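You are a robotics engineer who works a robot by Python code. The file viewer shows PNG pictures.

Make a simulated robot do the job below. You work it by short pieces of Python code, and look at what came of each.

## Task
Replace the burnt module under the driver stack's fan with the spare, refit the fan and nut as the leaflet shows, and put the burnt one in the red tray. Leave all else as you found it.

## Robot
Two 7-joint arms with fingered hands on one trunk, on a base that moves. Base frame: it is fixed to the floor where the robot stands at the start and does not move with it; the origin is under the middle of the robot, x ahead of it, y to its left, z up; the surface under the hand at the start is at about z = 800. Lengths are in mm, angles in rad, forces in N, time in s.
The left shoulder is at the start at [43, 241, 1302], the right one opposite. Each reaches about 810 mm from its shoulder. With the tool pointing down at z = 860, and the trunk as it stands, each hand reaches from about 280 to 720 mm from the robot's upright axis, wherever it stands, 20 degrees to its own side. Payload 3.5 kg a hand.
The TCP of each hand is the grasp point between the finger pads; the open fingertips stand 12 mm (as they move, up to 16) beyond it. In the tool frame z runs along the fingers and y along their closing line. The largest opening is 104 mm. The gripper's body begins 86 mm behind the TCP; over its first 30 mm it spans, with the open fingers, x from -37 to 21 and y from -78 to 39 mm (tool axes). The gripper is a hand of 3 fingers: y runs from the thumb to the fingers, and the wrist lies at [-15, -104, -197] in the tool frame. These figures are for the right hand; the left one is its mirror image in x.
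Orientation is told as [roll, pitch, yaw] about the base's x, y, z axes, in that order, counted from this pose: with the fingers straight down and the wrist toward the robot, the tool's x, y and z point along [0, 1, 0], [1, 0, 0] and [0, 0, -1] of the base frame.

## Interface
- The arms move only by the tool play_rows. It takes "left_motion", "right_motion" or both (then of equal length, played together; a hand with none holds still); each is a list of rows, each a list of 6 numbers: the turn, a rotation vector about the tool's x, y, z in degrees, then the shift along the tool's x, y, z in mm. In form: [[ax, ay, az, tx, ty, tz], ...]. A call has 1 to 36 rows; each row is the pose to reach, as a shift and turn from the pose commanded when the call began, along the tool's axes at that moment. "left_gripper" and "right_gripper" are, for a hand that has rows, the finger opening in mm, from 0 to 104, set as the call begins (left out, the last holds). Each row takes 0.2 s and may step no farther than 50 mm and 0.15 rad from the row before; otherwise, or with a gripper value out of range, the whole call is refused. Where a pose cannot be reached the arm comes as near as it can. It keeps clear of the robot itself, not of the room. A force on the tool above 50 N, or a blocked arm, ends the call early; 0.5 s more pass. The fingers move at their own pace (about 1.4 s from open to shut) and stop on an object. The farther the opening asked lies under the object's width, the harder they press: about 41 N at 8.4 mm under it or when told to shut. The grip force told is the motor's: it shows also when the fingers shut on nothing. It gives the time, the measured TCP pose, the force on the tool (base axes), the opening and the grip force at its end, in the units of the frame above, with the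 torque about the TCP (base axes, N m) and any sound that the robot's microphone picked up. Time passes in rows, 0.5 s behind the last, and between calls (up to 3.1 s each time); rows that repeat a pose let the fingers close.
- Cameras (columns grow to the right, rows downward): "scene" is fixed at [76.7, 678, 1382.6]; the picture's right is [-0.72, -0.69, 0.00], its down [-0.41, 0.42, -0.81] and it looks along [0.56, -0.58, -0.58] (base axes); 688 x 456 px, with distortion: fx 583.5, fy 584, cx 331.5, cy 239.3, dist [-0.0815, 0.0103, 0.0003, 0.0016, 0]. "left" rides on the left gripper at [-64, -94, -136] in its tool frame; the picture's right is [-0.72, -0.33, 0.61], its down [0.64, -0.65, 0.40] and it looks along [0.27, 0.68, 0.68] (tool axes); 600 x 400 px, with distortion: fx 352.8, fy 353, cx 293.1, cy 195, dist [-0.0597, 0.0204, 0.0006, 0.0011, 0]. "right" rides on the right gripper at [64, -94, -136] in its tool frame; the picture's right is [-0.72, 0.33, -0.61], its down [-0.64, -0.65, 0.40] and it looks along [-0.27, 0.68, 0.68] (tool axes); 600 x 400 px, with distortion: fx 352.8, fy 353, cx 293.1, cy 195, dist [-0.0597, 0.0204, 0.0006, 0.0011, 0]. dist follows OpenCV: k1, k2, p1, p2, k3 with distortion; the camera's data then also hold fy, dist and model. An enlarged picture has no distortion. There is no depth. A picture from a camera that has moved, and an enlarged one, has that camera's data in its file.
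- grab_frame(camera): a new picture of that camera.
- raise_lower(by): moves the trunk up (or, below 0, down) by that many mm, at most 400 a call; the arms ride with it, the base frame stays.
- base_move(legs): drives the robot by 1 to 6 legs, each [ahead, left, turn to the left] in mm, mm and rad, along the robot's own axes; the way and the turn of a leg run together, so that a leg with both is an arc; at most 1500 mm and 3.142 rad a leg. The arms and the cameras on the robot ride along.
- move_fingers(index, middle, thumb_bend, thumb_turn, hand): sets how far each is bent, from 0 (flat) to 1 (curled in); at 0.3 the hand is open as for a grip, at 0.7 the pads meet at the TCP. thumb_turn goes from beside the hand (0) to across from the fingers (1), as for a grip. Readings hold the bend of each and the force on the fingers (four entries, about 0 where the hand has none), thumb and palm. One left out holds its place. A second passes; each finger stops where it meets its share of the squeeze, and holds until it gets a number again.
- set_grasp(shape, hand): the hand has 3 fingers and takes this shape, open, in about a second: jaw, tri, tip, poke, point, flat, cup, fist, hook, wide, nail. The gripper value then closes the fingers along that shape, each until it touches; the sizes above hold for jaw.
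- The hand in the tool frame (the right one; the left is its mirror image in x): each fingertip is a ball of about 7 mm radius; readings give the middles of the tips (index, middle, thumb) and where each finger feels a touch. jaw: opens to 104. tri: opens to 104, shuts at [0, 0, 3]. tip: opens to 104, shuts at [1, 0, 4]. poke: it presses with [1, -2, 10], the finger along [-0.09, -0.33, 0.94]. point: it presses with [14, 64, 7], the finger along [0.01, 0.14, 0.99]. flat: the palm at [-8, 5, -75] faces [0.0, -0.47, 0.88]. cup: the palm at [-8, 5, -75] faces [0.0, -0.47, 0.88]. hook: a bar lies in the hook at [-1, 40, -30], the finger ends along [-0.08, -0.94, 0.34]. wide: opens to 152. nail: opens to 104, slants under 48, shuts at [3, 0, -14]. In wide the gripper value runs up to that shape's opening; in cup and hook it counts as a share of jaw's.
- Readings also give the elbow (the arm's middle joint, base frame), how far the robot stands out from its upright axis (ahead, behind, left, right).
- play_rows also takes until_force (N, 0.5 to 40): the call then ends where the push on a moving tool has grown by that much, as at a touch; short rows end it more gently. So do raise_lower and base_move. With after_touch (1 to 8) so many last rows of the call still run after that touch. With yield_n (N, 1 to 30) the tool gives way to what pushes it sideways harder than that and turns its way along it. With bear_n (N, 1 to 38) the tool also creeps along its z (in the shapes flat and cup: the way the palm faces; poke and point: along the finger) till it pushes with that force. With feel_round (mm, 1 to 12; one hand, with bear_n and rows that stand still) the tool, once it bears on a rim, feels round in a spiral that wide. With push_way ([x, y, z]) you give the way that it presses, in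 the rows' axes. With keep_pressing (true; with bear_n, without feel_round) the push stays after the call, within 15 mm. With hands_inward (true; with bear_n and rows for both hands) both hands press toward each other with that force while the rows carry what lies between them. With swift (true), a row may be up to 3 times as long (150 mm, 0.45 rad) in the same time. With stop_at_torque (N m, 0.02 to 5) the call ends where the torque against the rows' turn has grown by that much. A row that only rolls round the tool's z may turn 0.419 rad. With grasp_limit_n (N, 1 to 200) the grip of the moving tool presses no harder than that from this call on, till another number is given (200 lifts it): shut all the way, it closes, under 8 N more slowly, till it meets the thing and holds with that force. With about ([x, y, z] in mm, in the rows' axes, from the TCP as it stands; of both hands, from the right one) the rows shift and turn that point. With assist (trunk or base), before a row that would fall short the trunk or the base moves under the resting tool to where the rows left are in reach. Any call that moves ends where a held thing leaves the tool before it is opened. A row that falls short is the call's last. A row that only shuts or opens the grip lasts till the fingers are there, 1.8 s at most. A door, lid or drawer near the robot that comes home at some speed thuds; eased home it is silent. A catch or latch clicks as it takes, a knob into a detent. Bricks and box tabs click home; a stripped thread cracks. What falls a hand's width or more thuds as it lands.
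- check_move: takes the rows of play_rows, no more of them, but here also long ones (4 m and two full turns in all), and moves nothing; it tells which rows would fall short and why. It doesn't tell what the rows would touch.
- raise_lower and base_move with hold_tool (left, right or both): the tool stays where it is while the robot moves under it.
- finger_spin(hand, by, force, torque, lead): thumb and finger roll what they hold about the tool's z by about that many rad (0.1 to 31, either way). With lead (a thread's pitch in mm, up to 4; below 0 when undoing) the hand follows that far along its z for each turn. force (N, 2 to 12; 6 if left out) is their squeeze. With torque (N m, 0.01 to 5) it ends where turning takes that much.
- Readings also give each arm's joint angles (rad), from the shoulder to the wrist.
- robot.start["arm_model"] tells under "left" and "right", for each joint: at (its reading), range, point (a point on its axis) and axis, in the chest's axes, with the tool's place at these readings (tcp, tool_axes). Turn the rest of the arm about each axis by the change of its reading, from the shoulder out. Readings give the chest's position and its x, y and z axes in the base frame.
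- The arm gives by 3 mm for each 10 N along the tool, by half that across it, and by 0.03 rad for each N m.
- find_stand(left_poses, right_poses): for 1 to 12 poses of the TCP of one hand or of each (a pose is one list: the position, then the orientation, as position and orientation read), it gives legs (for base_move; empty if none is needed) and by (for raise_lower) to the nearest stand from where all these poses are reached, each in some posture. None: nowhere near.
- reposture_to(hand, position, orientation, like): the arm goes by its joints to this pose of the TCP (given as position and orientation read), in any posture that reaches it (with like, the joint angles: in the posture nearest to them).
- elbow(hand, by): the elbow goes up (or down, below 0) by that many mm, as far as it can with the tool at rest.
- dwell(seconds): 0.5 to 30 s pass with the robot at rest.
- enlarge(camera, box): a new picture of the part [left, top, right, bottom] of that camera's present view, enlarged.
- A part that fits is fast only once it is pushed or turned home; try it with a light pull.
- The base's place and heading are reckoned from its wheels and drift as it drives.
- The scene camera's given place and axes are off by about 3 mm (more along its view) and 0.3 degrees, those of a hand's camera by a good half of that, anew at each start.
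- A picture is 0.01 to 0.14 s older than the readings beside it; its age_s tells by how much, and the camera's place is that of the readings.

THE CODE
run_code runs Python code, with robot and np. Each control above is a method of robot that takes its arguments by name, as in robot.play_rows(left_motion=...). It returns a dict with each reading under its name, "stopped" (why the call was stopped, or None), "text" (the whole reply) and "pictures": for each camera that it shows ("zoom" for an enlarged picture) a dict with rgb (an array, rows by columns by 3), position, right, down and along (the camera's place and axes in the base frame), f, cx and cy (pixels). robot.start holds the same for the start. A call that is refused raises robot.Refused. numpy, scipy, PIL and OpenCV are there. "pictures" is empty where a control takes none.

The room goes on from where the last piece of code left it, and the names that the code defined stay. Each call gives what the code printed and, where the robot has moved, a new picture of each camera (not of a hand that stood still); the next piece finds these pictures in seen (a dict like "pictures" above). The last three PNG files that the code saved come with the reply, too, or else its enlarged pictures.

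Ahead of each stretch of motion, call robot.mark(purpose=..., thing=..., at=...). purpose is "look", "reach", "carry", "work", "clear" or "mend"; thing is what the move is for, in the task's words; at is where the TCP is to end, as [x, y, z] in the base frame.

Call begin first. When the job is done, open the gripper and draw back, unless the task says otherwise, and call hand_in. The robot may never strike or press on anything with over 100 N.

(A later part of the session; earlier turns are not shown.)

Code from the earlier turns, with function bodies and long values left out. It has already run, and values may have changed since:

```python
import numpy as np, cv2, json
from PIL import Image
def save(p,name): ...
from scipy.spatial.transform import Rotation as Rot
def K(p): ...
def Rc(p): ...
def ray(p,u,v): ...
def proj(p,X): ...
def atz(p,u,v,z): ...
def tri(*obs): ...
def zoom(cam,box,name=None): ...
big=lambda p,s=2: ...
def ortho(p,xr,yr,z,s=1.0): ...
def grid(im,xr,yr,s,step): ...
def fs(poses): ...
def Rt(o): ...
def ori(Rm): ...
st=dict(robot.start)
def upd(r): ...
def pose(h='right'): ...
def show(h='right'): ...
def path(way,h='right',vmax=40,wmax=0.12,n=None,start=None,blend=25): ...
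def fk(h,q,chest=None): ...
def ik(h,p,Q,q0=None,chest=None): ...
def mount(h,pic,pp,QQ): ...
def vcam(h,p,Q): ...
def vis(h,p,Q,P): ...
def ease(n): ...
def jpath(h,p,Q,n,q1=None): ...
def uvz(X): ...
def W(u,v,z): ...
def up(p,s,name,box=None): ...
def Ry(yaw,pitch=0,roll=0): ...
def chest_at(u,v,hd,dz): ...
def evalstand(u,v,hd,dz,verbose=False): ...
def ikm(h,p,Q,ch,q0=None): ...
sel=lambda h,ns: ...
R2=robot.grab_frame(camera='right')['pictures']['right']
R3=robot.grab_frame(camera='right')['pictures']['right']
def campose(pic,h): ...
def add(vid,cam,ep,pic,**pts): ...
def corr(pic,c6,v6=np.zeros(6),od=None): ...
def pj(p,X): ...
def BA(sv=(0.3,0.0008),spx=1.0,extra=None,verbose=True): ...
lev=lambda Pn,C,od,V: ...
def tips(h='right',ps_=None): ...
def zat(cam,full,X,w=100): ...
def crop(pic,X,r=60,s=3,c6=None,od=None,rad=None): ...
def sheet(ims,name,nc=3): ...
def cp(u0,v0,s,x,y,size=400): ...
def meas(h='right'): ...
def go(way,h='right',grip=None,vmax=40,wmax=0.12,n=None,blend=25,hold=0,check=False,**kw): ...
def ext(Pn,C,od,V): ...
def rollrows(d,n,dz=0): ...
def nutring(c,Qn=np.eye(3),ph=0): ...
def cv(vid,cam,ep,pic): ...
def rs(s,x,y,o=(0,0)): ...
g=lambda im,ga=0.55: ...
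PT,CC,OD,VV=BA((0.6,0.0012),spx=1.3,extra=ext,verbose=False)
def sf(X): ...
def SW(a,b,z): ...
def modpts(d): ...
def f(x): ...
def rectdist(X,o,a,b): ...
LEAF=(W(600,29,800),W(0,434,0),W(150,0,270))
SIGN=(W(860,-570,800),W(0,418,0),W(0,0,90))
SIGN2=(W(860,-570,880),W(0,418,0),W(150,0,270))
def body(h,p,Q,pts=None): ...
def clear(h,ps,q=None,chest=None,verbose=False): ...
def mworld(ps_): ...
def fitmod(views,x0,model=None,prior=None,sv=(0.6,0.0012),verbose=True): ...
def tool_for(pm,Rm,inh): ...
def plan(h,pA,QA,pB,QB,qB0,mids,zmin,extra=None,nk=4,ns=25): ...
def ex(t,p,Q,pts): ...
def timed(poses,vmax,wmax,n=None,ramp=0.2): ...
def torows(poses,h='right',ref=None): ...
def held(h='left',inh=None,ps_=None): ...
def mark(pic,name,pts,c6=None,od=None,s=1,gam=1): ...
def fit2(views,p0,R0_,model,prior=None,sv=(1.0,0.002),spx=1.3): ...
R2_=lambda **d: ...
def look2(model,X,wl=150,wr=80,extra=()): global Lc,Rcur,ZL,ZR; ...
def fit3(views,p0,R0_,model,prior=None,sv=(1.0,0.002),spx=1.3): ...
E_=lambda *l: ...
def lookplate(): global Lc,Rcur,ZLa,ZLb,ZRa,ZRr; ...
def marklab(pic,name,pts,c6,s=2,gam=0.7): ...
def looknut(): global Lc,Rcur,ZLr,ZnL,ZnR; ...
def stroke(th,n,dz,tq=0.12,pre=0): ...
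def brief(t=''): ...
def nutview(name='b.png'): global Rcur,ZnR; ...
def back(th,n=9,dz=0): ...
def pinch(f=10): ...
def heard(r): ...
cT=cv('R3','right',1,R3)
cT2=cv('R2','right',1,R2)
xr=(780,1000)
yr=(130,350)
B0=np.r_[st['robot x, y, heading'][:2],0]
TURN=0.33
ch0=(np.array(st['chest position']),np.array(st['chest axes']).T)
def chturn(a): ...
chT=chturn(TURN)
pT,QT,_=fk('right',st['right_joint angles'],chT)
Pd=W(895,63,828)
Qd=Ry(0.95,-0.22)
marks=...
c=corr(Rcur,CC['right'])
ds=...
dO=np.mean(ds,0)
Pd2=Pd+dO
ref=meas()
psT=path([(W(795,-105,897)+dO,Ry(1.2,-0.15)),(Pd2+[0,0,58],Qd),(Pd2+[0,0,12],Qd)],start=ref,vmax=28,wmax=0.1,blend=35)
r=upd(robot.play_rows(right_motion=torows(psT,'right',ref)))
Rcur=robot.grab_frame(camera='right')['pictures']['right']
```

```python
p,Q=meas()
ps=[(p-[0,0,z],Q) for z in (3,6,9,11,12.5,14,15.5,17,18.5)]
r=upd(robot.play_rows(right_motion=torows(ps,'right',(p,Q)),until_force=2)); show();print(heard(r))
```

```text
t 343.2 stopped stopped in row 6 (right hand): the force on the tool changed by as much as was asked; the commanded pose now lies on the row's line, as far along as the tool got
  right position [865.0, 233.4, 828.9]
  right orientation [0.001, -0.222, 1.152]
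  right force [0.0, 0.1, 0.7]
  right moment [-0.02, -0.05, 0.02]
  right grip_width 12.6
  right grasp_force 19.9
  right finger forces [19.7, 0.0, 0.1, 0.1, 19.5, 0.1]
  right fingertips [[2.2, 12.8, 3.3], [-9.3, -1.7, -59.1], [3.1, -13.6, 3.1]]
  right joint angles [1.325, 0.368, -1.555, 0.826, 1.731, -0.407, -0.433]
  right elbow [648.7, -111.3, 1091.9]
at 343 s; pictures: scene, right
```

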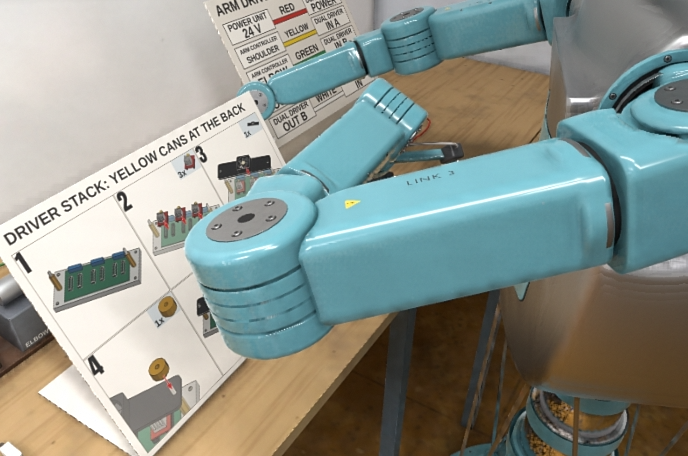

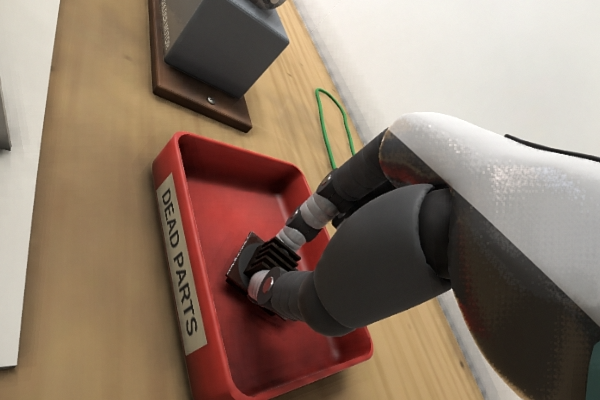

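```python
p,Q=meas();PE=W(735,-215,985)+dO
ps=[(p,Q)]*3+path([(p+[0,0,62],Q),(W(795,-105,925)+dO,Ry(1.1,-0.12)),(PE,Ry(0.95))],start=(p,Q),vmax=30,wmax=0.1,blend=30)
print([uvz(a).round().tolist() for a,b in ps]);clear('right',ps);rows=torows(ps,'right',(p,Q));c=robot.check_move(right_motion=rows);print(c['text'])
if 'every row' in c['text']:
    robot.mark(purpose='clear',thing='burnt module',at=list(PE))
    r=upd(robot.play_rows(right_motion=rows,right_gripper=44)); show();print(heard(r))
    Rcur=robot.grab_frame(camera='right')['pictures']['right'];Lc=robot.grab_frame(camera='left')['pictures']['left']
    save(zat('right',Rcur,Pd2-[0,0,15],130),'a.png');save(zoom('left',[250,0,450,240]),'b.png');save(zat('right',Rcur,SW(0,0,850),300),'c.png')
```

```text
[[894.0, 60.0, 829.0], [894.0, 60.0, 829.0], [894.0, 60.0, 829.0], [894.0, 60.0, 832.0], [894.0, 60.0, 842.0], [894.0, 60.0, 858.0], [892.0, 56.0, 881.0], [880.0, 37.0, 896.0], [866.0, 12.0, 901.0], [851.0, -12.0, 906.0], [836.0, -37.0, 910.0], [822.0, -61.0, 915.0], [807.0, -86.0, 920.0], [793.0, -110.0, 927.0], [780.0, -133.0, 938.0], [767.0, -156.0, 951.0], [755.0, -178.0, 963.0], [745.0, -196.0, 973.0], [738.0, -209.0, 980.0], [734.0, -216.0, 984.0], [733.0, -219.0, 985.0]]
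[(39, ('cam', 'leaf'), 6), (62, ('tips', 'sign'), 13), (70, ('wrist', 'leaf'), 6), (70, ('wrist', 'sign'), 2), (81, ('j7', 'leaf'), 7)]
every row is in reach
right fingertips at the last pose, as now bent (base frame): [[763.0, -59.0, 982.0], [767.0, -77.0, 1045.0], [751.0, -83.0, 983.0]]
t 349.0 stopped None
  right position [759.0, -71.1, 987.2]
  right orientation [0.001, 0.001, 1.145]
  right force [0.2, 0.6, -0.9]
  right moment [0.01, -0.02, -0.02]
  right grip_width 42.8
  right grasp_force 0.1
  right finger forces [0.0, 0.0, 0.0, 0.1, 0.1, 0.0]
  right fingertips [[0.0, 29.4, 3.9], [-9.3, -3.0, -46.9], [1.0, -29.1, 3.8]]
  right joint angles [1.679, 1.47, -1.604, 2.014, 1.627, -0.883, -0.138]
  right elbow [561.8, -397.0, 1198.9]
at 349 s; pictures: scene, right, a.png, b.png, c.png
```

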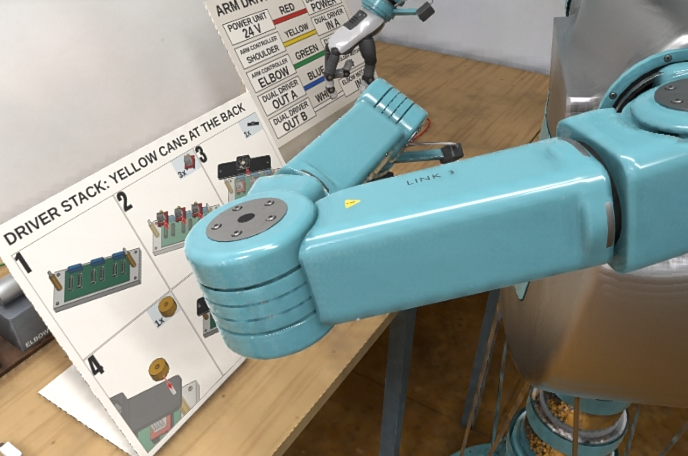

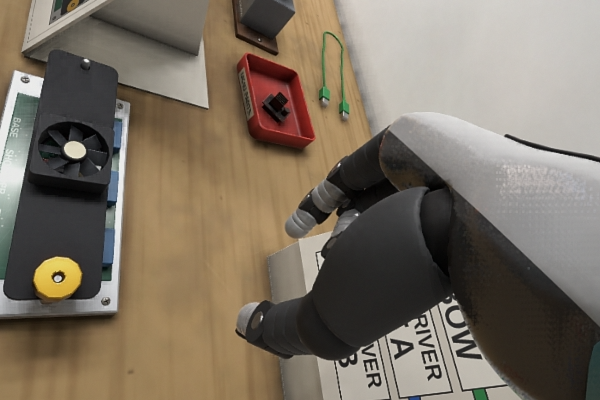

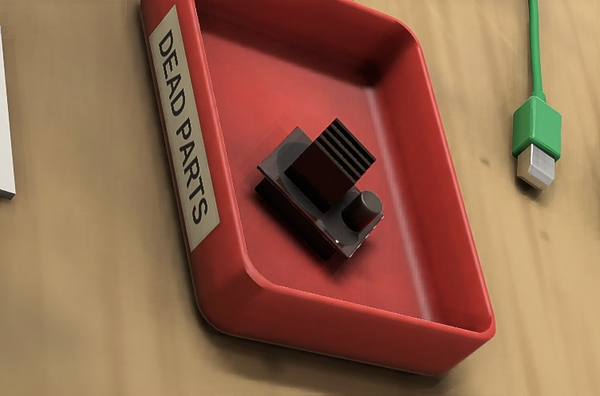

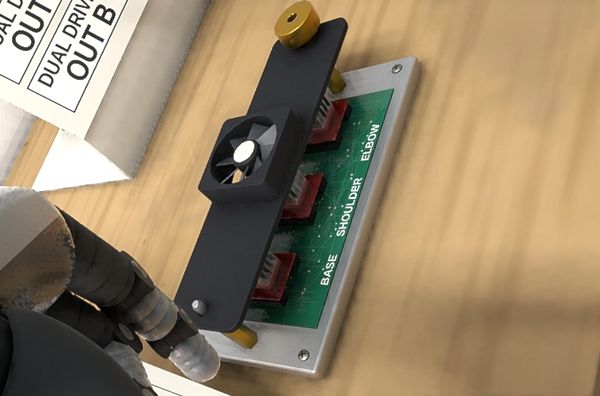

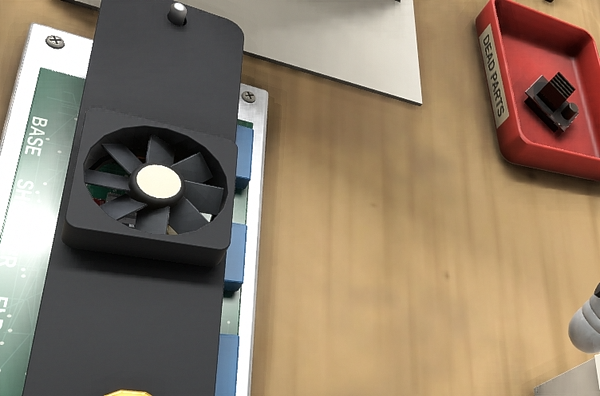

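Request:
hand_in()

```text
Handed in.
```

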